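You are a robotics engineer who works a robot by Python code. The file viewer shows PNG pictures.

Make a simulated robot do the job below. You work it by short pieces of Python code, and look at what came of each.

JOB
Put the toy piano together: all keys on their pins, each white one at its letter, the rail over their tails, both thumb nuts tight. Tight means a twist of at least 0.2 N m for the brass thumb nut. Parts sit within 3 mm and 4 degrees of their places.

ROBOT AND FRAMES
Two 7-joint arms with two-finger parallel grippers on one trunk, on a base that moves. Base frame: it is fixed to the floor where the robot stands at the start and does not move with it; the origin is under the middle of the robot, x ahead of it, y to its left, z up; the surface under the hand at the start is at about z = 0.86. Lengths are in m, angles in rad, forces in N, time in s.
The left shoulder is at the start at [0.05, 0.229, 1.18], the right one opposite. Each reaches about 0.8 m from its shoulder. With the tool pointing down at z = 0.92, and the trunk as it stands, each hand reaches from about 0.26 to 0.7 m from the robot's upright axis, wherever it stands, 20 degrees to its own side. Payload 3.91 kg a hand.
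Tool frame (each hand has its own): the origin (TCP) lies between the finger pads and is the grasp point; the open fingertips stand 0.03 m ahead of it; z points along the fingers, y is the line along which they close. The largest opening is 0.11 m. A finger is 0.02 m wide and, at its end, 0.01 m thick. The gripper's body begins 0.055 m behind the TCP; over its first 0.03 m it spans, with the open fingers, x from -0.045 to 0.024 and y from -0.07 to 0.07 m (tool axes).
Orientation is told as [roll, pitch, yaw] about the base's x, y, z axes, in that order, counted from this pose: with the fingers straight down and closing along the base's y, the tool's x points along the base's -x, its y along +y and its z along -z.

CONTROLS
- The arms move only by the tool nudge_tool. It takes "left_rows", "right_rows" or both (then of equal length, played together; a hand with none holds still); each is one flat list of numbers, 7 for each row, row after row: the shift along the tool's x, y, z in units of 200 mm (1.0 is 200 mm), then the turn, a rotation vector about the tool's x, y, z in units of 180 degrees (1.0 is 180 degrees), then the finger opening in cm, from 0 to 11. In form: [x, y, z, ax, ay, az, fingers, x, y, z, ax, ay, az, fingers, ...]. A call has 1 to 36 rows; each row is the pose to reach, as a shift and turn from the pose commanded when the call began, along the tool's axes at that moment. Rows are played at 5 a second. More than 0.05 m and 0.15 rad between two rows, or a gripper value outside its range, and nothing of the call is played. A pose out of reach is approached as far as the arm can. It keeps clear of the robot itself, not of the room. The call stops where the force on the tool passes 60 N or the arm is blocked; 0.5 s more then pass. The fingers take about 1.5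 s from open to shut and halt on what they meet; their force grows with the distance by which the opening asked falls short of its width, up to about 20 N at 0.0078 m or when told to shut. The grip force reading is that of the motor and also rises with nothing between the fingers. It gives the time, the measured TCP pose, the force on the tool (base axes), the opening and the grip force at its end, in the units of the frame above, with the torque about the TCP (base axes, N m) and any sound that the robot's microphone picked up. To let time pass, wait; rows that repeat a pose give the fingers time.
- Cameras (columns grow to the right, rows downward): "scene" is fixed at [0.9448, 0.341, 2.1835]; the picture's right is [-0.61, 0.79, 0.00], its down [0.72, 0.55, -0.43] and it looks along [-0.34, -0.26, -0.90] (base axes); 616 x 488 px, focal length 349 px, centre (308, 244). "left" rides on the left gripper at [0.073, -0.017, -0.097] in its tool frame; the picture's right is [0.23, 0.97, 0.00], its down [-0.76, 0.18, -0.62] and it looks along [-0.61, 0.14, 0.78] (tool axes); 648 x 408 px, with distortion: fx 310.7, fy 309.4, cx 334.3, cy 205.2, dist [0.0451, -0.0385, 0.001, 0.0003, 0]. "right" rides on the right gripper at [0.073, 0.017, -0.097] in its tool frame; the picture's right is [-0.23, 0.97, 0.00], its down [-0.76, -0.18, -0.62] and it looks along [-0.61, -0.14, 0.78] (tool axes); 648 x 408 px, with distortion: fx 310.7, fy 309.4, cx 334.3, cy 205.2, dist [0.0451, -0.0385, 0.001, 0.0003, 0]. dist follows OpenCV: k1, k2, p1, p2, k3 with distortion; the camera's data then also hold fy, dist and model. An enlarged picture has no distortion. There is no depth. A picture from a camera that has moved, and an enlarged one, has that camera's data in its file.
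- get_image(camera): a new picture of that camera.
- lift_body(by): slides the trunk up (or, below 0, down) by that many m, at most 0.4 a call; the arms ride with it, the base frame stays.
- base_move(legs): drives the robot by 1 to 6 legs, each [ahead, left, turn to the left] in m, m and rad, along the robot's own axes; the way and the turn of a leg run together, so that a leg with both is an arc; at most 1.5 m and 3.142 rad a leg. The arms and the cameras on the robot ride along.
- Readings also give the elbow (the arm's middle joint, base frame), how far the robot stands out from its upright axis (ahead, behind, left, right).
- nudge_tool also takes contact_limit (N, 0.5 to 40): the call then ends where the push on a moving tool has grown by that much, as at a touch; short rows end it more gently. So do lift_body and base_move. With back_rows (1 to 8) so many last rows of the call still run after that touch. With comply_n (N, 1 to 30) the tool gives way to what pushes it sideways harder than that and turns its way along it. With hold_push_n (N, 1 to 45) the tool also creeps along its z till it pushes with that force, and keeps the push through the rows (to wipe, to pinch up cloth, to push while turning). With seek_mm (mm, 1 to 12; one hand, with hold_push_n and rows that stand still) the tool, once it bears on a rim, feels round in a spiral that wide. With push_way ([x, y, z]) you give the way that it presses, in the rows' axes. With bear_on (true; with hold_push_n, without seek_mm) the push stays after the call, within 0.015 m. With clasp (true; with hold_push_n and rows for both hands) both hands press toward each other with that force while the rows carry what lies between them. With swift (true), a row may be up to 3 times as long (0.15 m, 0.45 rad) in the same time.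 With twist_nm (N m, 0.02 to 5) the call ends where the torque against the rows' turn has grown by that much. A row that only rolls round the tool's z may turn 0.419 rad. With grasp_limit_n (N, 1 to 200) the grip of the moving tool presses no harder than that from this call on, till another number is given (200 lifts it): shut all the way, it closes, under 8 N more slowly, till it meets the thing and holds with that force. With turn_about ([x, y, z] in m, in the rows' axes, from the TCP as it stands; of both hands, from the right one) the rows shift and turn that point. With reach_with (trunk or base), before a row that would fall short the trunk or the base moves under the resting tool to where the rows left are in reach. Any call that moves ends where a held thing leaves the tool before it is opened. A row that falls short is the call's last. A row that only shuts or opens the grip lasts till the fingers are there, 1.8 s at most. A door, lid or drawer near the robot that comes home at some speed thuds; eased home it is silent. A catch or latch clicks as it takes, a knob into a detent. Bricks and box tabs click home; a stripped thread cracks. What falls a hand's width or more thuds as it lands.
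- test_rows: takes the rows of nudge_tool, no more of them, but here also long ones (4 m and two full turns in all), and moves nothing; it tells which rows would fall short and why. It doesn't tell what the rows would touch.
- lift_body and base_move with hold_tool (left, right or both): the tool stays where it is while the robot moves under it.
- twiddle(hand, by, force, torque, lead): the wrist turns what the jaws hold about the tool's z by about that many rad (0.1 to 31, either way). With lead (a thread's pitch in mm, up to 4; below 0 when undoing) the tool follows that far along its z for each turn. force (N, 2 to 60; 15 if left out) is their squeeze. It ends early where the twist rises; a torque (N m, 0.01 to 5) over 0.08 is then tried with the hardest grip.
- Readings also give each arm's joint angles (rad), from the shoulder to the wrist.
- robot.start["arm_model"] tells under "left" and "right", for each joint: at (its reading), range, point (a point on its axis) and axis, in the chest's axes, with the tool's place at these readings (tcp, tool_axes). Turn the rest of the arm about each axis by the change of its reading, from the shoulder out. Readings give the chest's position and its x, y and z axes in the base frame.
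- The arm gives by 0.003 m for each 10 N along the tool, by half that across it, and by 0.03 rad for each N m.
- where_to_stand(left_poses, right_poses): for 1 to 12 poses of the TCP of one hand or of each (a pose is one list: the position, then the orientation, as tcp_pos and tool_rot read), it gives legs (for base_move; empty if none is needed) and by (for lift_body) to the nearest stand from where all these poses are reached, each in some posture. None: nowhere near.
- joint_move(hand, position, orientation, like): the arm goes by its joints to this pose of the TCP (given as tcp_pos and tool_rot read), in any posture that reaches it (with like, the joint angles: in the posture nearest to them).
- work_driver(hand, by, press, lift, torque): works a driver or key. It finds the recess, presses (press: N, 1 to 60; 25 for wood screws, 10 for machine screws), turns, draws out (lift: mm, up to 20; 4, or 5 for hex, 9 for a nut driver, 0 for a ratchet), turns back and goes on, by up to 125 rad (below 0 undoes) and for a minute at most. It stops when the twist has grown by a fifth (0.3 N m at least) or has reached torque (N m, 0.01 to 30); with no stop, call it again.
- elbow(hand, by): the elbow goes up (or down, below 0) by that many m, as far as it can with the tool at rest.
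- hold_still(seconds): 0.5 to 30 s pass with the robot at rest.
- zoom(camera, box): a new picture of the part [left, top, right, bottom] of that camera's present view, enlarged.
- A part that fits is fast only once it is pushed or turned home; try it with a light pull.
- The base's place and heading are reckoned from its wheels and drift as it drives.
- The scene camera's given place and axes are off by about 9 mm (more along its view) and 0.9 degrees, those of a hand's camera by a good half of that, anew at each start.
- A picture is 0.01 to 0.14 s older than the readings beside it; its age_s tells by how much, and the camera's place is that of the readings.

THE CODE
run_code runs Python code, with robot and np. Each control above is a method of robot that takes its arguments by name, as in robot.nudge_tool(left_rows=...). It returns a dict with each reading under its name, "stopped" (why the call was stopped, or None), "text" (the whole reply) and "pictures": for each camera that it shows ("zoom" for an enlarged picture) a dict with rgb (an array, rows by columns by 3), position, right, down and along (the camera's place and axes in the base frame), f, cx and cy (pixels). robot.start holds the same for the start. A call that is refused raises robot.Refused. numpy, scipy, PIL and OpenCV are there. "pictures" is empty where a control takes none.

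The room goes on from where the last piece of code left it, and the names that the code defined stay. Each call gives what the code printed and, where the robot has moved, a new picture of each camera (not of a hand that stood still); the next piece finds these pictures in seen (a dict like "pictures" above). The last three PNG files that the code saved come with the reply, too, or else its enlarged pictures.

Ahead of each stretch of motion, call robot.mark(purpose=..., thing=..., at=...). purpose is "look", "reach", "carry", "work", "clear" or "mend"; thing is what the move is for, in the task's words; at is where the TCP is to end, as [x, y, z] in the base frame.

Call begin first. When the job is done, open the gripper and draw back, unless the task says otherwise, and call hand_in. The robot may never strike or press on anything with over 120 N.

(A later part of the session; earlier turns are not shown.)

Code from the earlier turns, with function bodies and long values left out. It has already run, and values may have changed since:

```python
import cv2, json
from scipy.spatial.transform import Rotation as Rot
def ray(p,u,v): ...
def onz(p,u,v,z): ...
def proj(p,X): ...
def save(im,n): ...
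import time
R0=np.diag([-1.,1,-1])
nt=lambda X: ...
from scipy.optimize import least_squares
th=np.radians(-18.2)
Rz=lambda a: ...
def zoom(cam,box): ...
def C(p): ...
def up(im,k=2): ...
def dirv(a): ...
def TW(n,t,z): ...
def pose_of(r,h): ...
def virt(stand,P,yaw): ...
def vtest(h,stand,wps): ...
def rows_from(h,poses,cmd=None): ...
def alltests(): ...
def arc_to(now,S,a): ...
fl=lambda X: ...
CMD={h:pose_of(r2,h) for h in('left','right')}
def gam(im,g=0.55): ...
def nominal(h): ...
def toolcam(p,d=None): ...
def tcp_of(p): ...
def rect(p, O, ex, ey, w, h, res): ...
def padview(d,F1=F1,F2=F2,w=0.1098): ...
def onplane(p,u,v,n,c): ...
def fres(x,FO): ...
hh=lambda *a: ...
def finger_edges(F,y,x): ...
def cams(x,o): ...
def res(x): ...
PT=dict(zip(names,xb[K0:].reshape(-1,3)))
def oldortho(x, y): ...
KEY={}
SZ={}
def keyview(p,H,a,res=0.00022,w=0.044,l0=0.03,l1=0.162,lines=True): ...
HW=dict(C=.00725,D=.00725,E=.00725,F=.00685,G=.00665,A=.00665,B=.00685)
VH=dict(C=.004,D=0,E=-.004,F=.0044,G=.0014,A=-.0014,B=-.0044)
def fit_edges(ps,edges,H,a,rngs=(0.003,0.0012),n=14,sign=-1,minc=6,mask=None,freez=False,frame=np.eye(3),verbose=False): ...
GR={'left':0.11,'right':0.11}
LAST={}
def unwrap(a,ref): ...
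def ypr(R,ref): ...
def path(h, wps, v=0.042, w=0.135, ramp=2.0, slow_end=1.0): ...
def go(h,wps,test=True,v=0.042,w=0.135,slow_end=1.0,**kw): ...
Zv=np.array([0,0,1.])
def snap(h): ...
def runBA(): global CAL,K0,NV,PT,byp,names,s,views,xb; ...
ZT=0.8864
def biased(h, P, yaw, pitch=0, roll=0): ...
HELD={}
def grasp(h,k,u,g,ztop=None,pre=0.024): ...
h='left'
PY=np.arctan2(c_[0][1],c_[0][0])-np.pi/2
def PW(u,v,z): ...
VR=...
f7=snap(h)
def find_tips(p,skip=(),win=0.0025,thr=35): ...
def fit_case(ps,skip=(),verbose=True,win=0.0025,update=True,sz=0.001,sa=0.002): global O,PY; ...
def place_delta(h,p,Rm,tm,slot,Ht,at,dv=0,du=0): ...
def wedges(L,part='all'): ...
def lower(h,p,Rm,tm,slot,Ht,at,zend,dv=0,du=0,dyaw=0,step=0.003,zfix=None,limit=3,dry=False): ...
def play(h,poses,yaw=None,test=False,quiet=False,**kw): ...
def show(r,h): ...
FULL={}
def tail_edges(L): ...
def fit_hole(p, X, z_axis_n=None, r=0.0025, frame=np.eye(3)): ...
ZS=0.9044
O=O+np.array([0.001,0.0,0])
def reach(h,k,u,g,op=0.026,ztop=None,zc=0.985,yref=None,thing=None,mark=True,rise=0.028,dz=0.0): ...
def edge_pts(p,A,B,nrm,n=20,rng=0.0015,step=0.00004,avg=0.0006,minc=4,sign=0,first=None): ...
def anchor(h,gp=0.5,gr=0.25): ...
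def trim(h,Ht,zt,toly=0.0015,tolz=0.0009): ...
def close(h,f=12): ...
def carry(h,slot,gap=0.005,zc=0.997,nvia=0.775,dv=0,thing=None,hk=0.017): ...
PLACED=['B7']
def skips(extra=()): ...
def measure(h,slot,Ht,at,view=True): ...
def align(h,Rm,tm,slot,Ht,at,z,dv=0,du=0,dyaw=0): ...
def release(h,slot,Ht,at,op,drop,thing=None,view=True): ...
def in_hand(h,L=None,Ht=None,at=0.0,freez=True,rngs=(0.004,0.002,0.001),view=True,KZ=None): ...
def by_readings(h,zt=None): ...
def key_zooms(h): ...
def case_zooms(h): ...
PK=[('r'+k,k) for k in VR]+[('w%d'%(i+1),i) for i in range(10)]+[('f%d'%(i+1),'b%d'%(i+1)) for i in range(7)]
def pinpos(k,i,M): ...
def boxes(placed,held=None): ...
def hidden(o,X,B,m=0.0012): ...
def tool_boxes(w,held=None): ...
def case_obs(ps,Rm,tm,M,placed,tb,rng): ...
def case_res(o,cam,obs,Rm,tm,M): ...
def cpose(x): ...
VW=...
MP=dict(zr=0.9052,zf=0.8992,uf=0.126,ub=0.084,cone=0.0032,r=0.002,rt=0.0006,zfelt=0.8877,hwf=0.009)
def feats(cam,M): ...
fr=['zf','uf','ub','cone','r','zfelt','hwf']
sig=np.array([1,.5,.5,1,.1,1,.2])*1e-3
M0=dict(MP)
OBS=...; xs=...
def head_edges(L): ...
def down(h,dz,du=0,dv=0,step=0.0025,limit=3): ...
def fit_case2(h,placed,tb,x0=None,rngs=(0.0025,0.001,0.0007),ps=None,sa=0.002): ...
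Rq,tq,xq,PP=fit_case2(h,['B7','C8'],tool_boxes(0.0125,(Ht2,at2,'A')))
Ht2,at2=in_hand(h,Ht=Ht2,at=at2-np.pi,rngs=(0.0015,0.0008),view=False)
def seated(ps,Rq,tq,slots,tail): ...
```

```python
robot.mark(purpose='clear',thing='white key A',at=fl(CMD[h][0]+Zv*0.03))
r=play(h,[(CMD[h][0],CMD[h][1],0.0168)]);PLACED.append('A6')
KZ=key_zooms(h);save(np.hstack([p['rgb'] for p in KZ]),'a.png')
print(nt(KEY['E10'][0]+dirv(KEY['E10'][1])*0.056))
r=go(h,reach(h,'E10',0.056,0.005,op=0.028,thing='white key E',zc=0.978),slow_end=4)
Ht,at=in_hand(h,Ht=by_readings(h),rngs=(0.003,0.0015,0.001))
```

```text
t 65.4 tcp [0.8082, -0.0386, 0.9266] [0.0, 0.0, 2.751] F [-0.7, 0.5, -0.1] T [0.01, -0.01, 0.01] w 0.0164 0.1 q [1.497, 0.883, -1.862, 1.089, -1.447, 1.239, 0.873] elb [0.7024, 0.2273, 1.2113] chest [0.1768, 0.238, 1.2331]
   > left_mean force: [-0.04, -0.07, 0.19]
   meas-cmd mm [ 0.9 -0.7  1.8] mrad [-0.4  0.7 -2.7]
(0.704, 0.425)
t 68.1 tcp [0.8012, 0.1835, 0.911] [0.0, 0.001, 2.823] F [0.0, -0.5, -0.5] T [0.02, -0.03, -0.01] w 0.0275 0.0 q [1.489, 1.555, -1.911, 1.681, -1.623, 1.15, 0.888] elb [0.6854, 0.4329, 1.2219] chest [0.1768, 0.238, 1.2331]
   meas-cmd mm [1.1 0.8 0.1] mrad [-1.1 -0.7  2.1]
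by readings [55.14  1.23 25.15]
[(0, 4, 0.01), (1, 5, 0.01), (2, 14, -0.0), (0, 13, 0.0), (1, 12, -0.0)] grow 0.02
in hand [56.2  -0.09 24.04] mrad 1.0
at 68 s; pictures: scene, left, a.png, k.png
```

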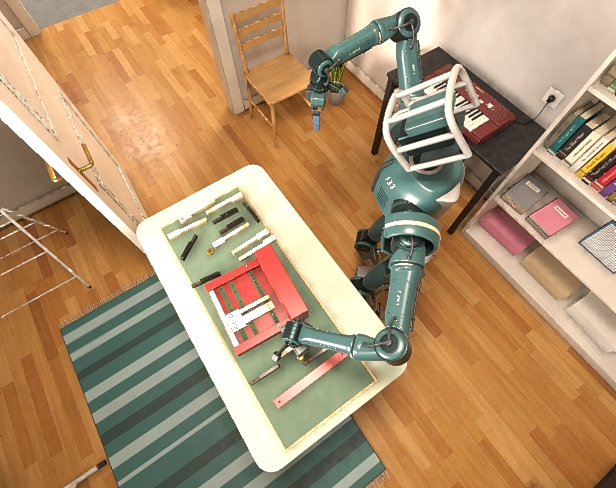

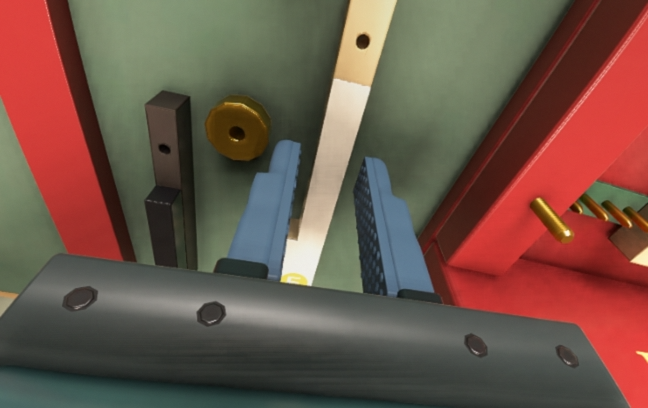

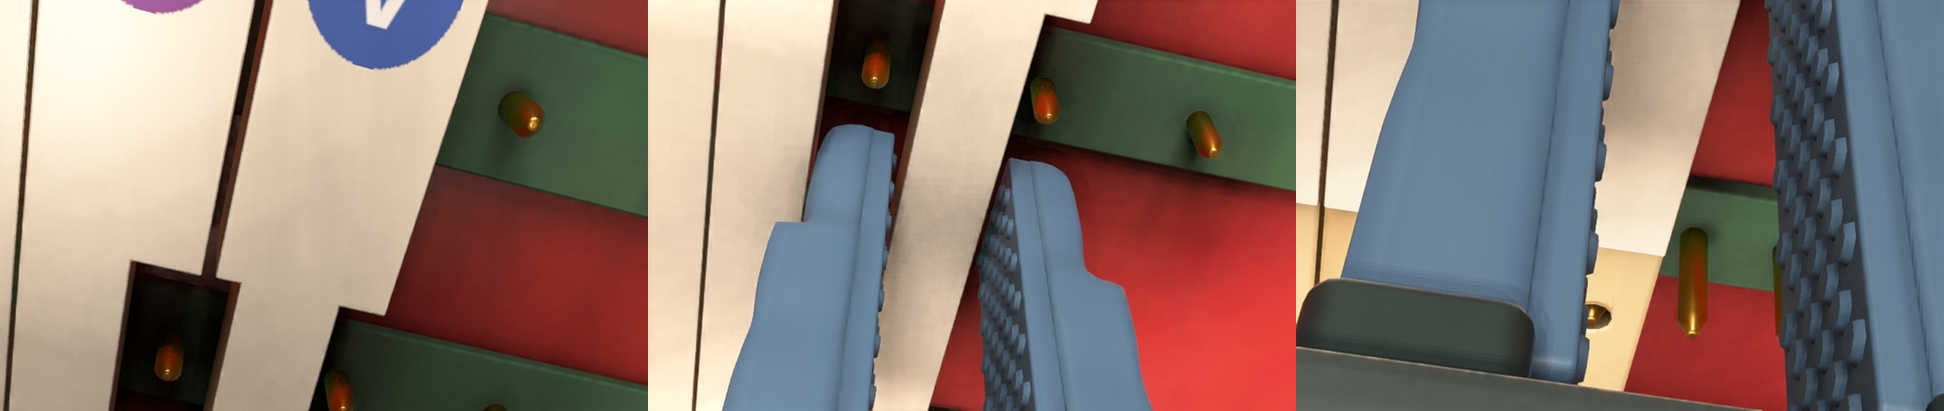

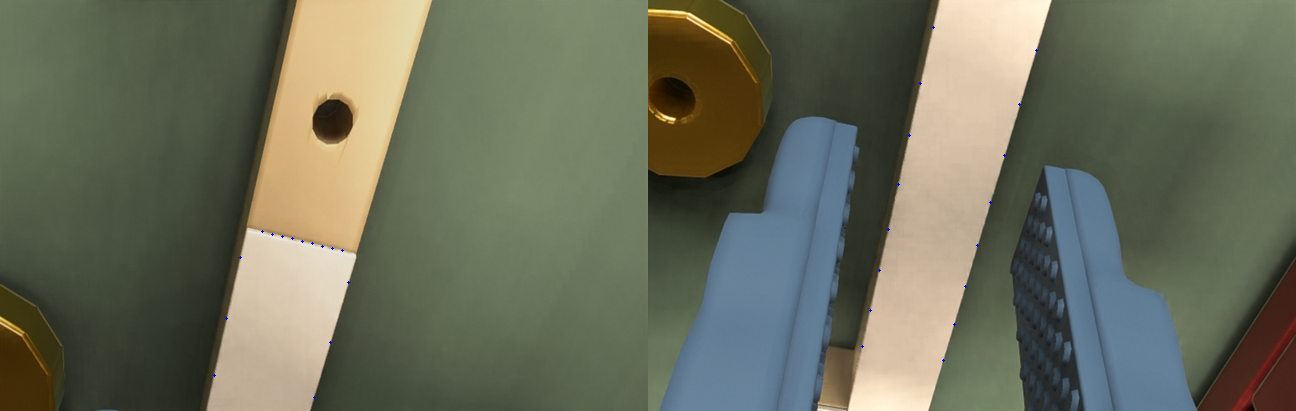

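```python
XC=np.zeros(6)
def heldbox(h,Ht,at): 
    L=HELD[h]['k'];return tool_boxes(max(LAST[h][h+'_width'],0.01),(Ht,at,'k' if L[1:2]=='b' else L[0]))
def measure(h,slot,Ht,at,nb=(),view=True):
    k=HELD[h];Ht,at=in_hand(h,Ht=Ht,at=at-(0 if k['tailcam'] else np.pi),rngs=(0.0015,0.0008),view=False,freez=True)
    Rm,tm,x,PS=fit_case2(h,PLACED,heldbox(h,Ht,at),x0=XC)
    place_delta(h,FULL[h],Rm,tm,slot,Ht,at);seated(PS,Rm,tm,nb,k['tailcam'])
    if view:
        ims=[]
        for p in PS:
            im=p['rgb'][:400].copy();c=C(p)
            for kk,i in PK:
                u,v=proj(c,Rm@np.array(pinpos(kk,i,MP))+tm)
                if abs(u)<2000 and abs(v)<2000: cv2.drawMarker(im,(int(round(u)),int(round(v))),(0,255,255),cv2.MARKER_CROSS,7,1)
            ims.append(im)
        save(np.vstack([np.hstack([ims[0],ims[1]]),np.hstack([ims[3],ims[2]])]),'a.png')
    return Rm,tm,Ht,at
NZ=zoom('left',[130,75,300,183]);NZ2=zoom('left',[120,150,260,280]);V_E=FULL[h]
anchor(h,0.4)
r=close(h);Ht,at=in_hand(h,Ht=[Ht[0],0,0.0245],rngs=(0.002,0.001),view=False)
assert abs(r[h+'_width']-0.014)<0.0012
HELD[h].update(u=abs(Ht[0]),zt=Ht[2])
r=go(h,carry(h,'E10',gap=0.005,dv=-0.0005,thing='white key E',nvia=0.755),slow_end=3)
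Rm,tm,Ht,at=measure(h,'E10',Ht,at,nb=['C8','B7'])
```

```text
t 69.2 tcp [0.8, 0.1823, 0.9127] [0.0, 0.001, 2.823] F [-0.6, 0.6, 0.1] T [0.01, 0.0, -0.02] w 0.0138 11.7 q [1.489, 1.555, -1.911, 1.682, -1.625, 1.15, 0.892] elb [0.6854, 0.4329, 1.2219] chest [0.1768, 0.238, 1.2331]
   > left_mean force: [0.1, 0.13, 0.21]
   meas-cmd mm [ 0.  -1.1 -0.4] mrad [-0.4 -1.3  2.7]
[(0, 4, 0.01), (1, 5, 0.01), (2, 14, 0.0), (0, 13, 0.01), (1, 7, 0.01)] grow 0.01
in hand [5.662e+01 4.000e-02 2.380e+01] mrad -4.0
t 75.2 tcp [0.8345, 0.0529, 0.9517] [0.003, 0.0, -0.382] F [-0.3, 0.3, -0.3] T [0.02, -0.01, 0.0] w 0.0137 11.3 q [1.532, 1.168, -1.831, 1.304, -1.506, 1.286, -2.323] elb [0.7101, 0.3152, 1.2281] chest [0.1767, 0.2385, 1.2355]
   meas-cmd mm [-0.9 -2.6  1.5] mrad [ 2.  -0.3  4. ]
[(0, 4, 0.02), (1, 5, 0.01), (2, 14, 0.0), (0, 13, 0.01), (1, 5, -0.01)] grow -0.0
in hand [ 5.637e+01 -3.000e-02  2.382e+01] mrad -2.4
case [-1.18 -1.09 -0.19 -0.38 -0.56 -7.86] 50 med 0.05 inl 0.92
key vs pins: du 1.36 dv -1.88 top z 0.9278 rot mrad [-1.5  8.4  2.1]
C8 [ 0.94 -0.33 -0.01] 0.0
B7 [ 0.82 -0.22 -0.01] 0.8
at 75 s; pictures: scene, left, a.png
```

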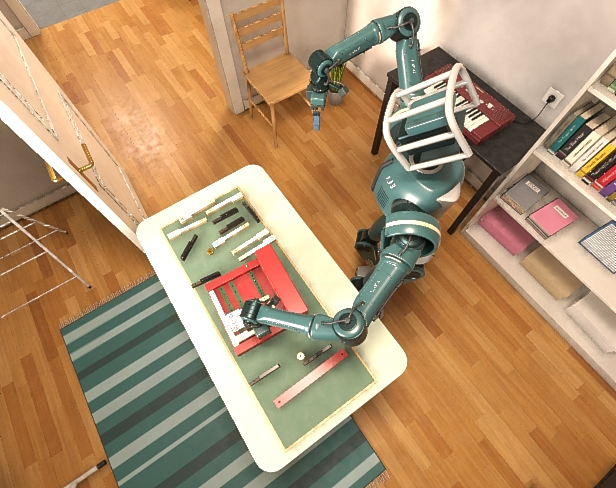

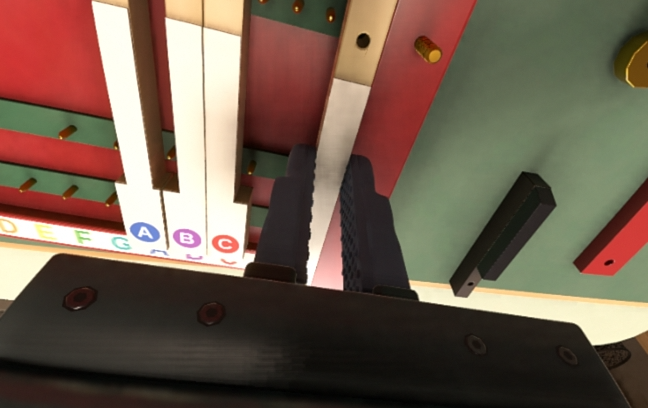

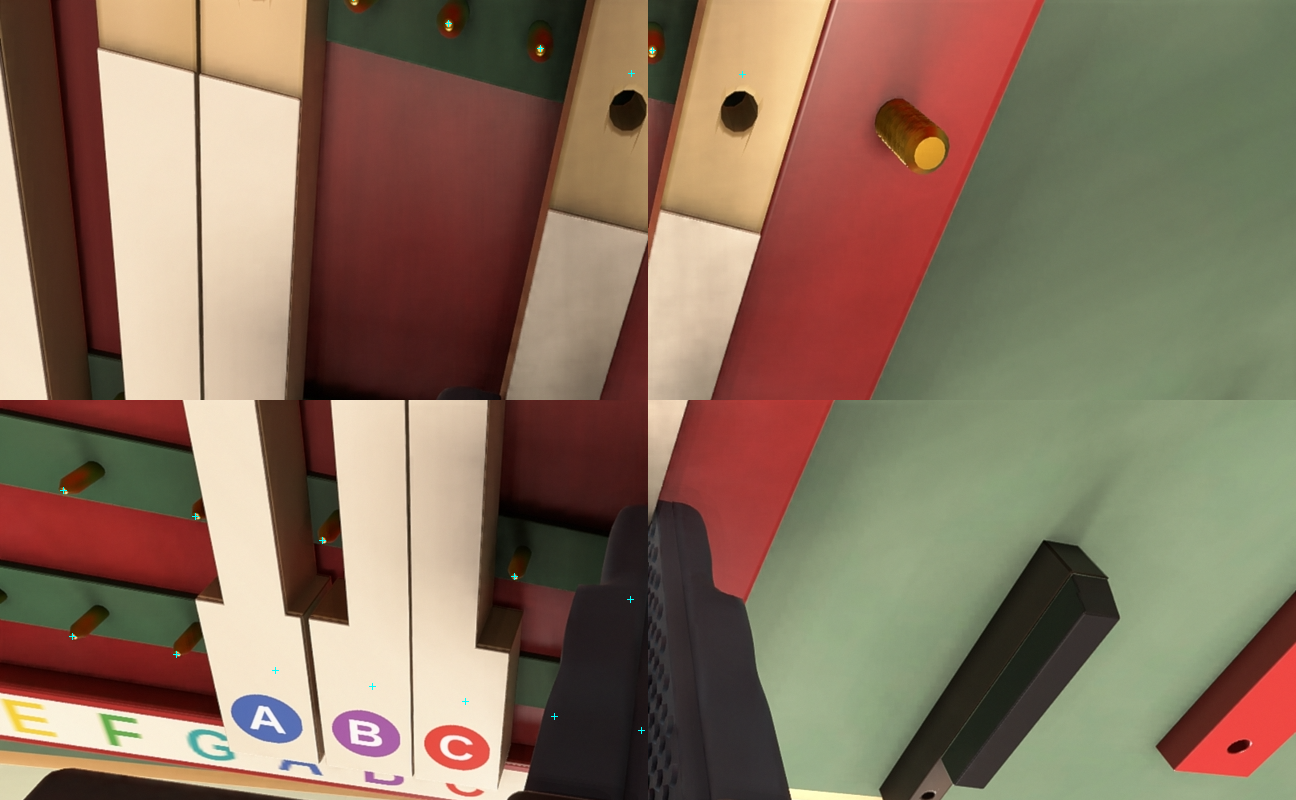

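```python
PD=case_zooms(h)+[zoom('left',[240,0,350,69]),zoom('left',[0,100,180,215])]
VW2=[VW[0][:3],VW[1][:3],(PP,['B7','C8'],tool_boxes(0.0125,(Ht2,at2,'A'))),(PD,['B7','C8','A6'],heldbox(h,Ht,at))]
MP.update(r2=0.002,zfr=0.8882)
def feats(cam,M):
    out=[]
    for k,i in PK:
        u,v,zt=pinpos(k,i,M);d=np.array([u-cam[0],v-cam[1],0]);D=np.linalg.norm(d);d/=D;s=np.array([-d[1],d[0],0]);c=np.array([u,v,0.]);tn=D/(cam[2]-zt);zs=zt-M['cone']
        zb=M['zfr'] if k[0]=='r' else M['zfelt']
        for z in(zs-0.0008,(zs+zb)/2):
            for sg in(1,-1): out.append((c+sg*M['r']*s+Zv*z,sg*s,d,k))
        if M['rt']+M['cone']*tn>M['r']: out.append((c+M['rt']*d+Zv*zt,d,s,k+'t'))
        else: out.append((c+M['r']*d+Zv*zs,d,s,k+'t'))
        out.append((c-M['r2']*d+Zv*zb,-d,s,k+'n'))
    sg=1. if cam[0]<0.06 else -1.
    for j,u in enumerate((0,M['ub'],M['uf'])):
        for v in np.arange(-0.112,0.113,0.007): out.append((np.array([u+sg*M['hwf'],v,M['zfelt'] if j else M['zfr']]),np.array([sg,0,0]),np.array([0,1.,0]),'e%d'%j))
    return out
xs=[fit_case2(h,v[1],v[2],ps=v[0],sa=0.001)[2] for v in VW2]
fr=['zf','uf','ub','cone','r','zfelt','zfr','hwf','r2'];sig=np.array([1,.5,.5,.3,.05,1,1,.4,.1])*1e-3;M0=dict(MP);nv=len(VW2);dc=np.zeros(3)
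def rotobs(ob,p,dc):
    c=C(p);Mx=np.array([c['right'],c['down'],c['along']]).T;Rr=Mx@Rot.from_rotvec(dc).as_matrix()@Mx.T
    return ob[0],ob[1],[(j,Rr@d,t) for j,d,t in ob[2]]
for rng in(0.001,0.0007):
    OBS=[case_obs(v[0],*cpose(x),MP,v[1],v[2],rng) for v,x in zip(VW2,xs)]
    def f(z,usec=1):
        M=dict(M0);M.update({k:M0[k]+z[6*nv+3+i] for i,k in enumerate(fr)});out=[]
        for i,ob in enumerate(OBS): out+=[case_res(*rotobs(ob,VW2[i][0][0],z[6*nv:6*nv+3]),*cpose(z[6*i:6*i+6]),M)/0.0001]
        pr=np.concatenate([np.r_[z[6*i+2]/0.0008,z[6*i+4:6*i+6]/0.0012] for i in range(nv)]+[z[6*nv:6*nv+3]/0.002,z[6*nv+3:]/sig])
        r_=np.concatenate(out);r_=np.sign(r_)*np.sqrt(np.log1p(r_**2))
        return np.r_[r_,pr]
    s=least_squares(f,np.r_[np.ravel(xs),0,0,0,[MP[k]-M0[k] for k in fr]],x_scale=0.001)
    Mn=dict(M0);Mn.update({k:M0[k]+s.x[6*nv+3+i] for i,k in enumerate(fr)})
    print([len(o[2]) for o in OBS],'\n',(s.x[:6*nv].reshape(-1,6)*1e3).round(2),'cam',(s.x[6*nv:6*nv+3]*1e3).round(2),{k:round(float(v)*1e3,2) for k,v in Mn.items()})
for i,ob in enumerate(OBS):
    rr=case_res(*rotobs(ob,VW2[i][0][0],s.x[6*nv:6*nv+3]),*cpose(s.x[6*i:6*i+6]),Mn)*1e3;tg=np.array([t[0]+(t[-1] if t[-1] in 'tn' else '')+(t[1] if t[0]=='e' else '') for _,_,t in ob[2]])
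    print({str(t):(int((tg==t).sum()),round(float(np.median(rr[tg==t])),2)) for t in sorted(set(tg))})
```

```text
case [-0.49  1.02  0.65 -1.88  0.39 -0.15] 136 med 0.066 inl 0.85
case [ 0.43  0.75  0.85 -0.11  0.72  5.71] 218 med 0.071 inl 0.71
case [ 0.55 -0.97  0.86 -0.45  4.26 13.49] 136 med 0.065 inl 0.81
case [-1.15 -1.06 -0.1  -0.53 -1.29 -6.44] 107 med 0.048 inl 0.87
[135, 219, 139, 105] 
 [[-0.49  0.89 -0.16 -1.79 -0.05 -0.08]
 [ 0.4   0.85 -0.08 -0.46 -0.9  -1.47]
 [ 0.49 -0.82 -0.47 -0.5  -0.38  0.85]
 [-1.17 -1.16 -0.13 -1.03 -1.09 -0.81]] cam [ 0.21 -0.51 -0.38] {'zr': 905.2, 'zf': 900.14, 'uf': 126.07, 'ub': 84.02, 'cone': 5.05, 'r': 1.93, 'rt': 0.7, 'zfelt': 889.11, 'hwf': 8.79, 'r2': 1.84, 'zfr': 889.4}
[137, 218, 137, 107] 
 [[-0.56  0.92  0.07 -1.87  0.09  0.59]
 [ 0.46  0.84  0.03 -0.48 -0.69 -1.23]
 [ 0.55 -0.84 -0.29 -0.45 -0.03  1.65]
 [-1.25 -1.14  0.08 -1.03 -0.63 -0.52]] cam [ 0.67 -0.5  -0.37] {'zr': 905.2, 'zf': 899.65, 'uf': 126.07, 'ub': 84.03, 'cone': 5.09, 'r': 1.94, 'rt': 0.7, 'zfelt': 888.91, 'hwf': 8.8, 'r2': 1.87, 'zfr': 889.18}
{'e0': (15, 0.07), 'e1': (15, 0.01), 'e2': (10, -0.01), 'f': (20, -0.0), 'fn': (6, 0.0), 'ft': (4, 0.19), 'r': (26, 0.02), 'rn': (4, 0.15), 'rt': (7, -0.13), 'w': (20, -0.02), 'wn': (5, 0.03), 'wt': (5, 0.4)}
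{'e0': (12, -0.03), 'e1': (30, -0.0), 'e2': (18, -0.09), 'f': (33, 0.02), 'fn': (6, -0.1), 'ft': (10, -0.49), 'r': (64, 0.0), 'rn': (14, -0.02), 'w': (21, 0.02), 'wn': (5, -0.11), 'wt': (5, -0.62)}
{'e0': (4, 0.12), 'e1': (32, -0.01), 'e2': (12, -0.07), 'f': (35, 0.01), 'fn': (5, -0.12), 'ft': (9, -0.57), 'r': (16, -0.03), 'rn': (7, 0.02), 'w': (12, 0.01), 'wn': (2, -0.08), 'wt': (3, -0.52)}
{'e0': (10, 0.01), 'e1': (11, 0.0), 'e2': (9, 0.03), 'f': (17, -0.04), 'fn': (3, 0.1), 'ft': (7, 0.03), 'r': (18, 0.01), 'rn': (2, 0.16), 'rt': (4, -0.44), 'w': (18, 0.01), 'wn': (3, 0.03), 'wt': (5, -0.01)}
at 75 s; pictures: 288_zoom.png, 289_zoom.png, 290_zoom.png
```

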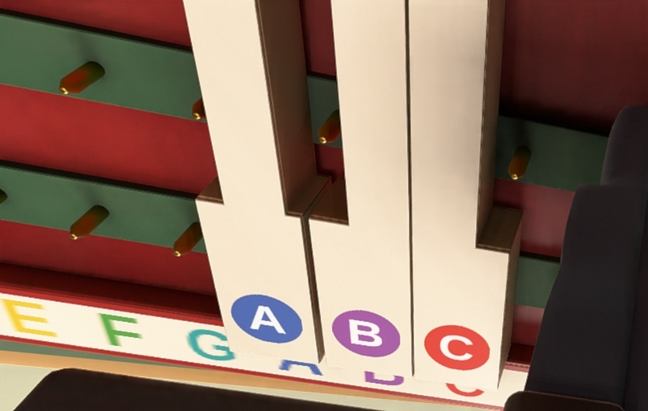

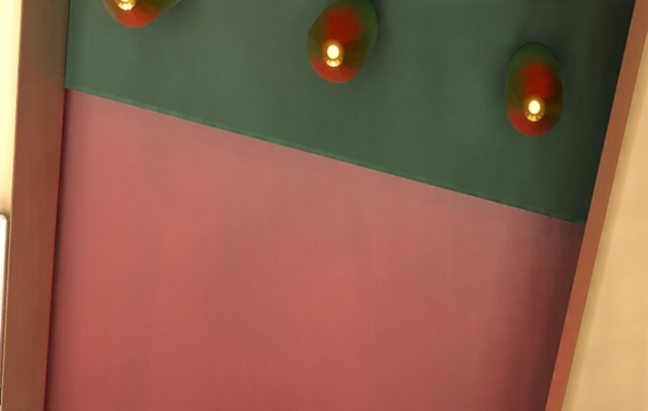

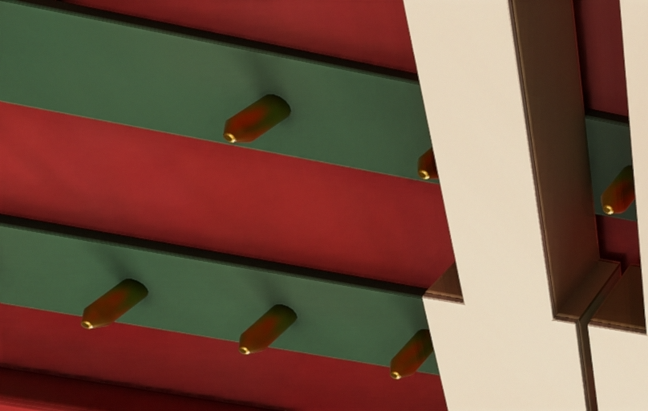

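```python
MP.update(zfelt=0.889,zfr=0.88915,hwf=0.0088,r=0.00194,r2=0.00187,uf=0.12605,zf=0.8997)
_feats=feats
feats=lambda cam,M:[f for f in _feats(cam,M) if f[3][-1]!='t']
rob=lambda r:np.sign(r)*np.sqrt(np.log1p(r**2))
def fit_case2(h,placed,tb,x0=None,rngs=(0.0025,0.001,0.0007),ps=None,sa=0.0012):
    ps=ps or case_zooms(h);x=np.zeros(6) if x0 is None else x0.copy()
    for rng in rngs:
        ob=case_obs(ps,*cpose(x),MP,placed,tb,rng)
        s=least_squares(lambda z:np.r_[rob(case_res(*ob,*cpose(z),MP)/(0.0001 if rng<0.002 else 0.0004)),z[:2]/0.005,z[2]/0.0008,z[3]/0.01,z[4:]/sa],x,x_scale=0.001);x=s.x
    rr=np.abs(case_res(*ob,*cpose(x),MP))*1e3;print('case',(x*1e3).round(2),len(rr),'med',np.median(rr).round(3),'inl',(rr<0.2).mean().round(2))
    return (*cpose(x),x,ps)
ZS=0.905
Rq,tq,_,_=fit_case2(h,VW2[2][1],VW2[2][2],ps=PP);seated(PP,Rq,tq,['B7','C8'],False)
Rm,tm,Ht,at=measure(h,'E10',Ht,at,nb=['C8','B7','A6'],view=False)
```

```text
case [ 0.49 -0.92 -0.17 -0.69 -0.43  1.8 ] 128 med 0.061 inl 0.98
B7 [-0.75  0.18 -0.  ] -5.1
C8 [-0.65  0.67 -0.  ] -1.6
[(0, 4, 0.02), (1, 5, 0.01), (2, 14, -0.0), (0, 13, 0.01), (1, 5, -0.01)] grow -0.0
in hand [ 5.637e+01 -3.000e-02  2.383e+01] mrad -2.4
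case [-1.13 -1.09  0.   -1.   -0.7  -0.4 ] 46 med 0.018 inl 1.0
key vs pins: du 1.06 dv -1.97 top z 0.9279 rot mrad [1.4 1.6 2.7]
C8 [ 0.68 -0.2  -0.  ] -1.1
B7 [ 0.56  0.   -0.  ] -1.1
A6 [ 0.   -0.96 -0.  ] -2.9
at 75 s; pictures: 294_zoom.png, 295_zoom.png, 296_zoom.png
```

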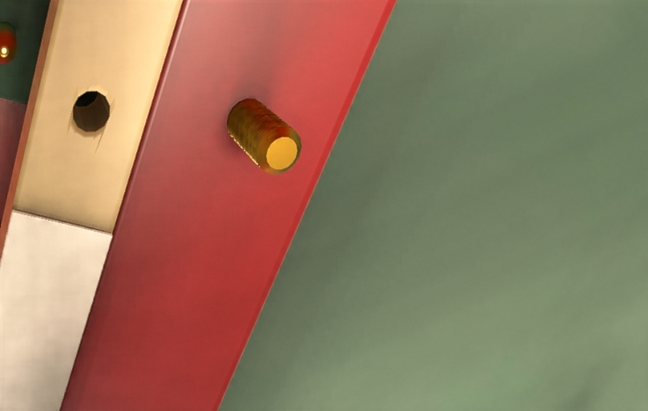

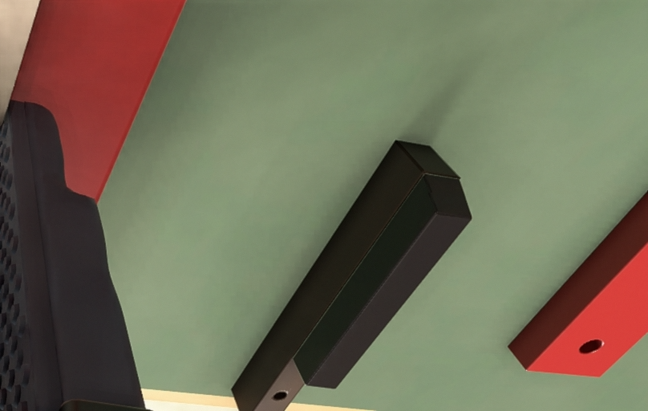

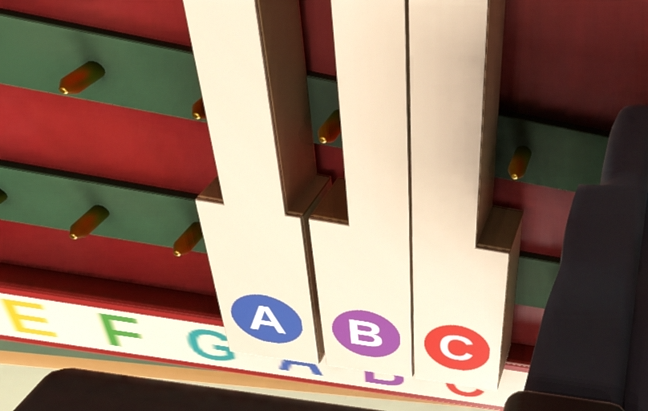

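```python
ZS=0.906;HW['B']=HW['F']=0.00678
r=lower(h,FULL[h],Rm,tm,'E10',Ht,at,0.9122,dv=-0.0003,du=0.0003,zfix=0.9252,step=0.0025,limit=3.5)
Rm2,tm2,Ht2,at2=measure(h,'E10',Ht,at,nb=['C8','B7','A6'],view=False)
KZ=key_zooms(h);save(np.hstack([p['rgb'] for p in KZ]),'a.png')
```

```text
key vs pins: du 1.06 dv -1.97 top z 0.9279 rot mrad [1.4 1.6 2.7]
t 77.5 tcp [0.8349, 0.0556, 0.9368] [0.001, 0.002, -0.391] F [0.4, 0.4, 0.3] T [0.01, -0.01, -0.02] w 0.0137 11.2 q [1.499, 1.162, -1.833, 1.293, -1.506, 1.251, -2.335] elb [0.7107, 0.31, 1.2212] chest [0.1766, 0.2385, 1.2355]
   > stopped in row 8 (left hand): the force on the tool changed by as much as was asked; the commanded pose now lies on the row's line, as far along as the tool got
   meas-cmd mm [-0.6 -2.2  0. ] mrad [ 1.9  0.6 -1.4]
[(0, 4, 0.02), (1, 5, 0.02), (2, 14, -0.0), (0, 13, 0.01), (1, 6, -0.01)] grow -0.0
in hand [56.38 -0.15 23.75] mrad -0.0
case [-0.98  1.05  1.71 -8.34  0.47  0.18] 32 med 0.088 inl 0.72
key vs pins: du 0.29 dv -1.90 top z 0.9120 rot mrad [1.8 0.2 5.3]
C8 [ 0.49 -1.77  0.  ] 7.4
B7 [ 0.58 -1.31  0.  ] 7.2
A6 [ 0.02 -1.81  0.  ] 5.5
at 78 s; pictures: scene, left, a.png
```

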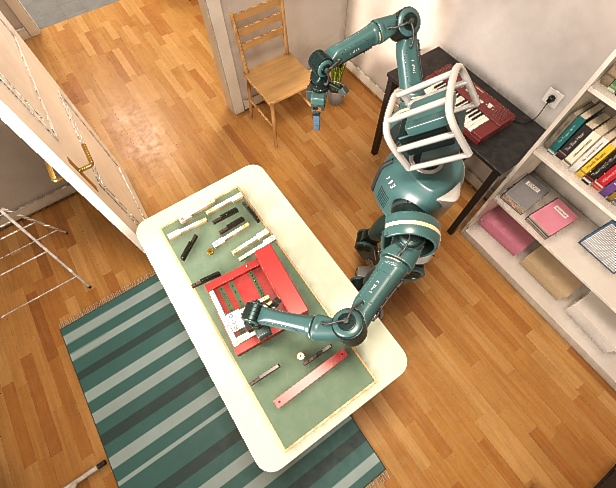

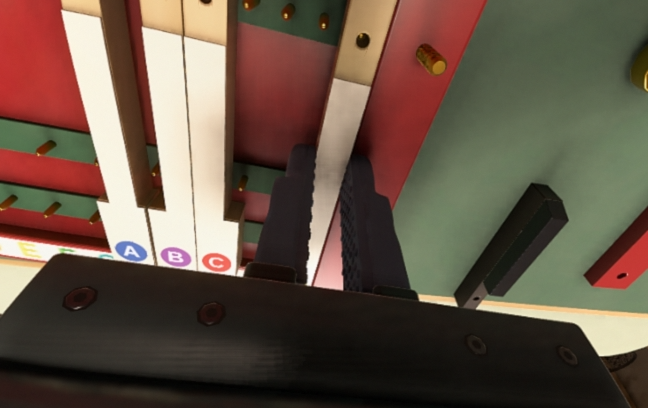

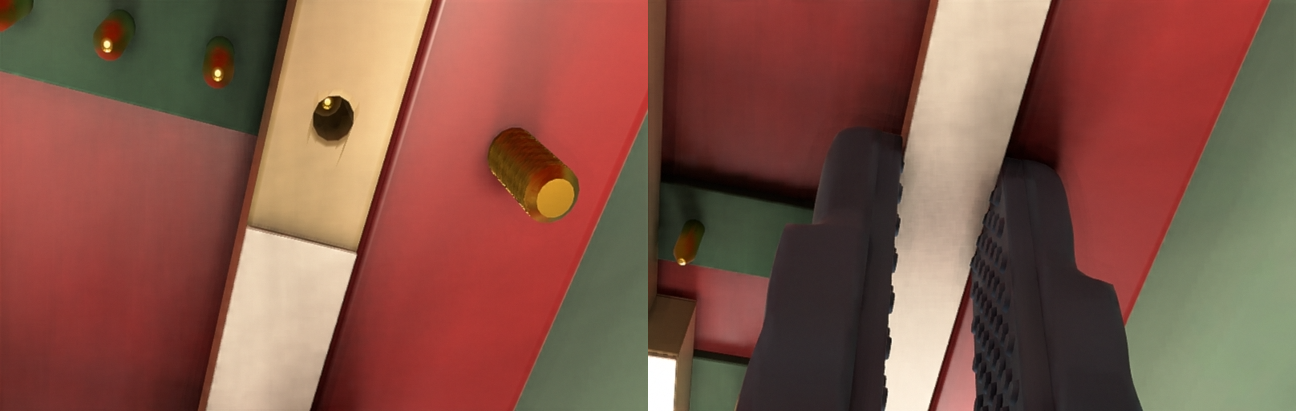

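```python
robot.mark(purpose='clear',thing='white key E',at=fl(CMD[h][0]+Zv*0.03))
r=play(h,[(CMD[h][0],CMD[h][1],0.020)]);PLACED.append('E10')
Ht3,at3=in_hand(h,Ht=Ht2+[0,0,0.0075],at=at2,rngs=(0.003,0.0015,0.0008))
PS=case_zooms(h)+key_zooms(h)
for sl in('C8','B7'):
    H0=Ht3+R0@np.array([0,VR[sl]-VR['E10'],0]);print(sl,fit_edges([toolcam(p) for p in PS],tail_edges(sl[0])+head_edges(sl[0])[2:-1],H0,0,frame=R0,rngs=(0.002,0.001),freez=True,verbose=True))
LB=zoom('left',[425,165,605,315]);save(up(gam(LB['rgb'],0.6)),'b.png')
```

```text
t 78.2 tcp [0.835, 0.0557, 0.9368] [0.001, 0.002, -0.391] F [0.6, 0.4, -0.2] T [0.0, -0.04, 0.0] w 0.02 0.1 q [1.499, 1.162, -1.833, 1.293, -1.506, 1.251, -2.335] elb [0.7107, 0.31, 1.2212] chest [0.1766, 0.2385, 1.2355]
   > left_mean force: [0.37, -0.31, -0.04]
   meas-cmd mm [-0.6 -2.1  0. ] mrad [ 2.1  0.5 -1.3]
[(0, 5, 0.02), (1, 5, 0.01), (2, 14, 0.0), (0, 13, -0.01), (1, 12, 0.0)] grow 0.01
in hand [56.26 -0.21 30.67] mrad 0.3
[(0, 8, 0.01), (1, 9, 0.01), (2, 14, 0.0), (0, 10, 0.02), (1, 9, 0.01), (3, 14, -0.02), (4, 14, -0.01), (5, 14, -0.03), (3, 4, -0.02), (5, 7, 0.04)] grow 0.0
C8 (array([ 0.05620125, -0.0553686 ,  0.03051561]), np.float64(0.0012885550686021622))
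[(0, 9, -0.01), (1, 10, -0.0), (2, 14, 0.0), (0, 9, 0.02), (1, 9, -0.0), (3, 14, -0.01), (4, 14, 0.0), (5, 14, 0.01)] grow -0.01
B7 (array([ 0.05623238, -0.07004778,  0.03036142]), np.float64(0.0008274016780360932))
at 78 s; pictures: scene, left, k.png, b.png
```

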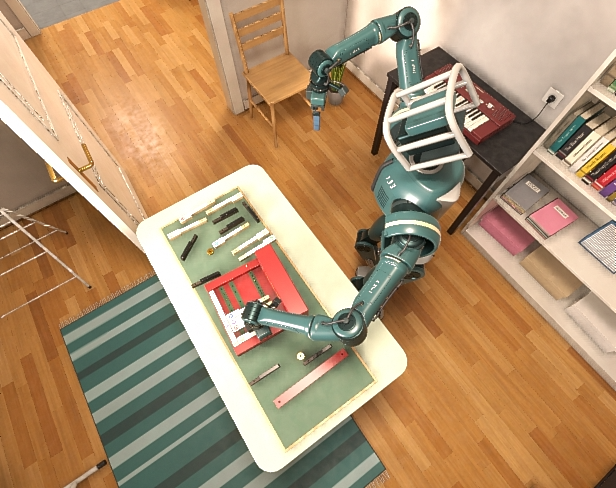

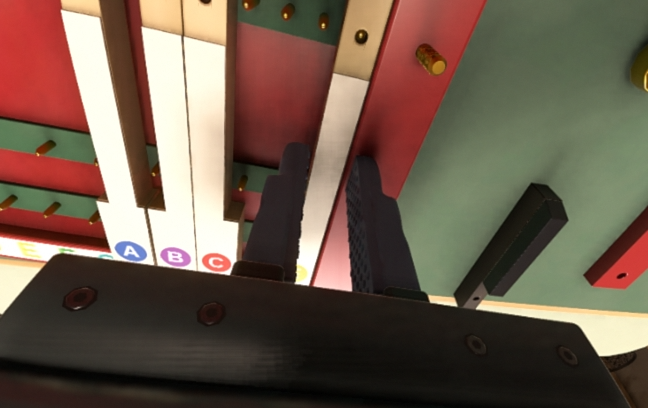

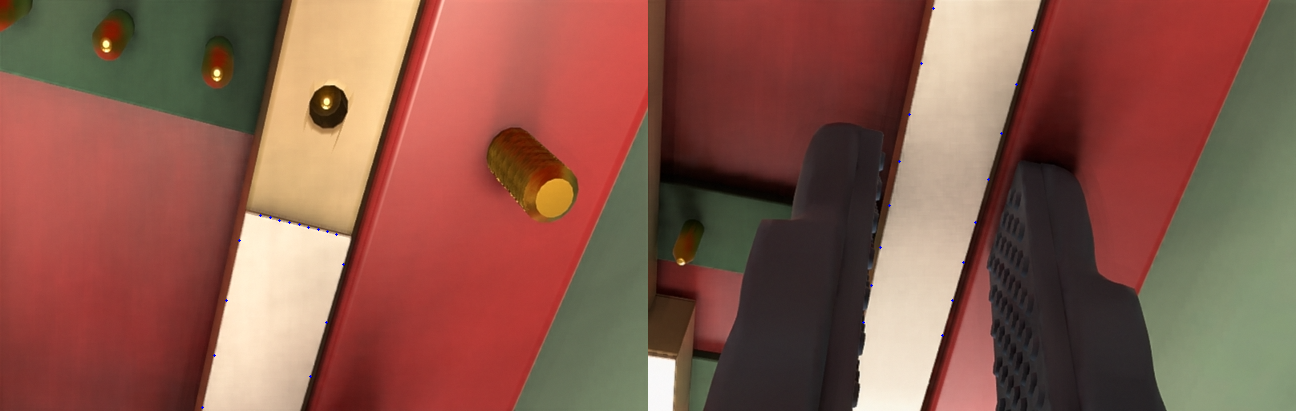

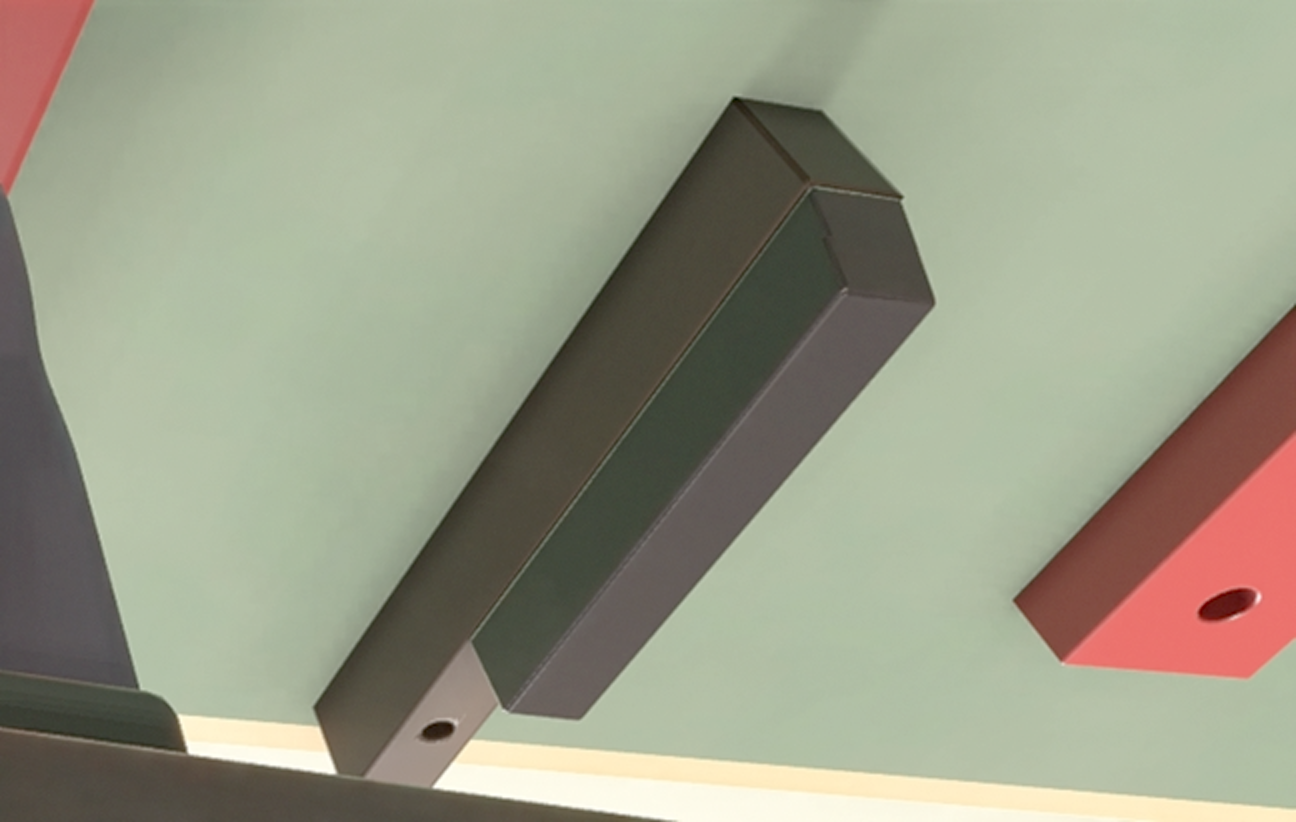

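```python
c=C(LB);H0,a0=KEY['Lb2']
def bcorners(z):
    hw,hb,ht,hwt,uf,uft,ur,ue=z  # body half width, body height, cap height, cap half width, front, cap front, cap rear, tail end
    return np.array([[uf,hw,-hb],[uf,-hw,-hb],[uf,hw,0],[uf,-hw,0],[uft,hwt,ht],[uft,-hwt,ht],[ur,hwt,ht],[ur,-hwt,ht],[ur,hw,0],[ue,hw,-hb],[0,0,0]])
uv=np.array([(735,97),(822,110),(812,186),(902,199),(846,290),(935,302),(508,712),(581,719),(471,641),(314,708),(438,730)])/2-0.25
def f(x):
    X=np.r_[x[:2],0.8694+x[4]]+bcorners(x[3:])@Rz(x[2]).T;return (proj(c,X)-uv).ravel()
s=least_squares(f,np.r_[H0[:2],a0,0.0055,0.016,0.012,0.005,0.1,0.094,0.02,-0.019],x_scale=0.001)
print((s.x[:2]-H0[:2])*1e3,np.degrees(s.x[2]-th),np.degrees(a0-th),(s.x[3:]*1e3).round(2),np.abs(s.fun).max())
BK=s.x.copy()
```

```text
[0.94374416 0.61415795] 178.8498894881193 177.8974220524505 [  5.56  16.92  11.8    5.26 100.81  95.8   20.8  -19.26] 1.0107467177377885
at 78 s; pictures: none, as the robot has not moved
```

```python
def key_feats(sl):
    L=sl[0];hw=HW[L];vh=VH[L];hh_=0.01127;o=[]
    for s in(1,-1):
        for u in np.arange(0.019,0.099,0.0075): o.append(([u,s*hw],[0,s]))
        for u in np.arange(0.107,0.149,0.008): o.append(([u,vh+s*hh_],[0,s]))
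    for v in(-0.004,0,0.004): o.append(([0.0143,v],[-1,0]));o.append(([0.1519,vh+2*v],[1,0]))
    if vh+hh_-hw>0.002: o.append(([0.1016,(vh+hh_+hw)/2],[-1,0]))
    if hh_-hw-vh>0.002: o.append(([0.1016,(vh-hh_-hw)/2],[-1,0]))
    return np.array([[a[0],a[1]+VR[sl],ZS] for a,b in o]),np.array([[b[0],b[1],0] for a,b in o],float)
def key_obs(ps,Rm,tm,off,placed,tb,rng):
    c0=C(ps[0]);cam=Rm.T@(c0['position']-tm);P,R=tcp_of(ps[0]);out=[]
    B=[((0.0205,VR[s]-0.0055,0.9),(0.1,VR[s]+0.0055,0.917)) for s in placed if s[0]=='b']+[((-0.113,-0.148,0.87),(-0.047,0.148,0.974))]
    cs=[C(p) for p in ps]
    for i,sl in enumerate([s for s in placed if s[0]!='b']):
        A,n=key_feats(sl);X=A+koff(A,off[i])
        vis=~hidden(cam,X,B,0.001)&~hidden(R.T@(c0['position']-P),(X@Rm.T+tm-P)@R,tb,0.0012)
        for c in cs:
            uv=proj(c,X@Rm.T+tm);ok=vis&(uv[:,0]>5)&(uv[:,0]<643)&(uv[:,1]>5)&(uv[:,1]<403)
            for j in np.where(ok)[0]:
                Aw=Rm@X[j]+tm;t=np.array([-n[j,1],n[j,0],0]);e=edge_pts(c,Aw,Aw+Rm@t*1e-5,Rm@n[j],n=1,rng=rng,step=0.00005,avg=0.0007,minc=5,sign=-1)
                if len(e): out.append((i,A[j],n[j],ray(c,*e[0])[0]))
    return out
def koff(A,o):
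    o=np.atleast_2d(o);f=A[:,0]/0.126;return np.c_[np.broadcast_to(o[:,0],f.shape),o[:,1]*(1-f)+o[:,2]*f,0*f]
def fit_all(h,tb,placed=None,ps=None,x0=None,rngs=(0.003,0.0012,0.0007),verbose=True):
    placed=PLACED if placed is None else placed;ps=ps or case_zooms(h);W=[s for s in placed if s[0]!='b']
    z=np.r_[np.zeros(6) if x0 is None else x0,np.zeros(3*len(W))]
    for rng in rngs:
        Rm,tm=cpose(z[:6]);off=z[6:].reshape(-1,3);ko=key_obs(ps,Rm,tm,off,placed,tb,rng)
        ob=case_obs(ps,Rm,tm,MP,placed,tb,rng) if (rng<0.002 or len(ko)<30) else (C(ps[0])['position'],None,[])
        if ko: I=np.array([k[0] for k in ko]);A=np.array([k[1] for k in ko]);n=np.array([k[2] for k in ko]);D=np.array([k[3] for k in ko])
        sg=0.0001 if rng<0.002 else 0.0004
        def f(z,raw=False):
            Rm,tm=cpose(z[:6]);r1=case_res(*ob,Rm,tm,MP) if ob[2] else np.zeros(0);r2=np.zeros(0)
            if ko:
                oc=Rm.T@(ob[0]-tm);d=D@Rm;X=oc+d*((ZS-oc[2])/d[:,2])[:,None];r2=((X-A-koff(A,z[6:].reshape(-1,3)[I]))*n).sum(1)
            if raw: return r1,r2
            return np.r_[rob(r1/sg),rob(r2/sg)*0.7,z[:2]/0.005,z[2]/0.0008,z[3]/0.01,z[4:6]/0.0012,z[6:]/0.0003]
        z=least_squares(f,z,x_scale=0.001).x
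    r1,r2=f(z,True);off=dict(zip(W,z[6:].reshape(-1,3)))
    if verbose: print('case',(z[:6]*1e3).round(2),'pins',len(r1),(np.abs(r1)<2e-4).mean().round(2) if len(r1) else 0,'keys',len(r2),(np.abs(r2)<2e-4).mean().round(2) if len(r2) else 0,{k:(v*1e3).round(2).tolist() for k,v in off.items()})
    return (*cpose(z[:6]),off,z[:6],ps)
t0=time.time();Rq,tq,off,xq,_=fit_all(h,tool_boxes(0.02));print(time.time()-t0)
Rq,tq,off,xq,_=fit_all(h,VW2[3][2],placed=['B7','C8','A6'],ps=PD)
Rq,tq,off,xq,_=fit_all(h,VW2[2][2],placed=['B7','C8'],ps=PP)
```

```text
case [-0.98 -1.27  0.5   0.33  1.37 -0.2 ] pins 42 1.0 keys 110 0.96 {'B7': [0.35, 0.37, 0.11], 'C8': [0.37, 0.05, -0.16], 'A6': [0.18, -0.35, -0.84], 'E10': [0.47, 0.32, 0.04]}
4.283602237701416
case [-1.12 -1.07  0.04 -1.03  0.27 -0.82] pins 94 0.99 keys 143 0.99 {'B7': [0.33, 0.42, 0.18], 'C8': [0.34, 0.09, -0.1], 'A6': [0.67, -0.4, -0.76]}
case [ 0.5  -0.92 -0.16 -0.78 -0.4   1.63] pins 128 0.98 keys 60 0.93 {'B7': [-0.1, -0.02, -0.45], 'C8': [-0.38, 0.41, 0.23]}
at 78 s; pictures: 321_zoom.png, 322_zoom.png, 323_zoom.png
```

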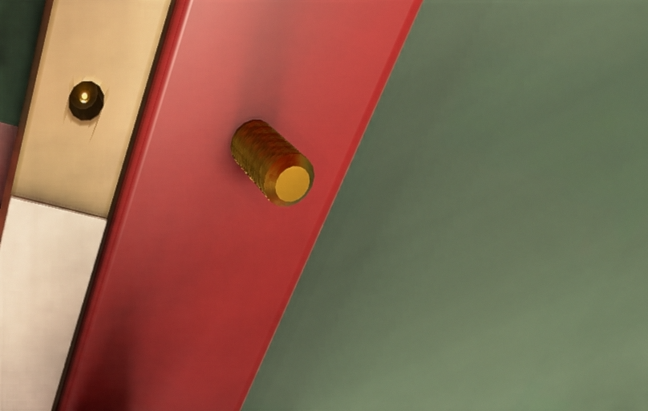

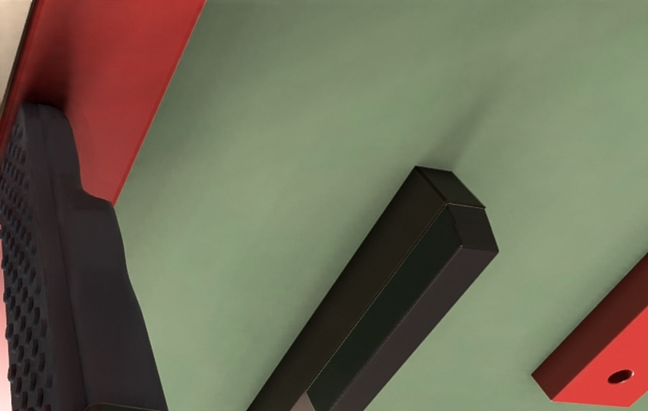

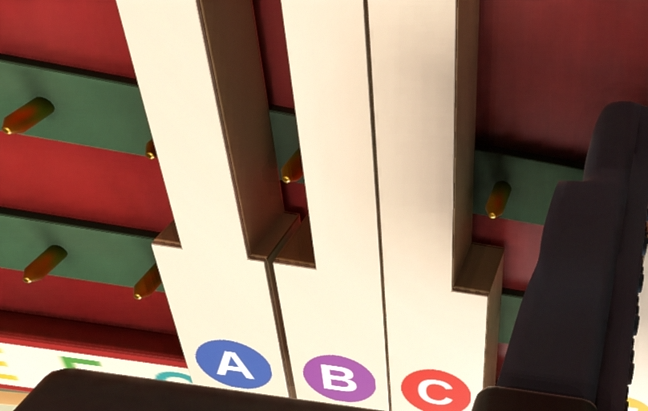

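```python
O=O+np.array([-0.0002,-0.0007,0])
KEY['Lb2']=[np.r_[BK[:2],ZT],BK[2]]
def black_edges():
    return [([-.012,s*.0055,0],[.017,s*.0055,0],[0,s,0]) for s in(1,-1)]+[([.024,s*.00525,.012],[.092,s*.00525,.012],[0,s,0]) for s in(1,-1)]+[([.0205,-.004,.012],[.0205,.004,.012],[-1,0,0])]
def draw_black(KZ,Ht,a,name='k.png'):
    ims=[]
    for p in KZ:
        im=gam(p['rgb'],0.6)[:400].copy()
        ring=[np.r_[0.0025*np.cos(t),0.0025*np.sin(t),0] for t in np.linspace(0,6.28,12)]
        for X in [x for A,B,_ in black_edges()+[([.0955,-.005,.012],[.0955,.005,.012],0),([-.019,-.005,0],[-.019,.005,0],0)] for x in np.linspace(A,B,7)]+ring:
            u,v=proj(toolcam(p),Ht+R0@Rz(a)@X)
            if abs(u)<2000 and abs(v)<2000: cv2.circle(im,(int(round(u)),int(round(v))),1,(0,255,255),-1)
        ims.append(im)
    save(np.hstack(ims),name)
r=go(h,reach(h,'Lb2',0.050,0.0085,op=0.026,ztop=ZT+0.012,thing='black key',zc=0.985),slow_end=4)
Ht=by_readings(h);KZ=key_zooms(h);draw_black(KZ,Ht,0)
```

```text
t 84.6 tcp [0.9398, 0.1646, 0.9194] [-0.007, 0.0, 2.799] F [0.8, 0.3, -0.9] T [-0.03, 0.01, -0.03] w 0.0256 0.1 q [1.422, 1.211, -1.859, 0.874, -1.332, 1.213, 0.358] elb [0.7122, 0.3318, 1.2084] chest [0.1784, 0.2381, 1.235]
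   meas-cmd mm [-0.2 -0.6 -0.1] mrad [ 6.  -1.2 -3.3]
by readings [50.02 -0.57 33.37]
at 85 s; pictures: scene, left, k.png
```

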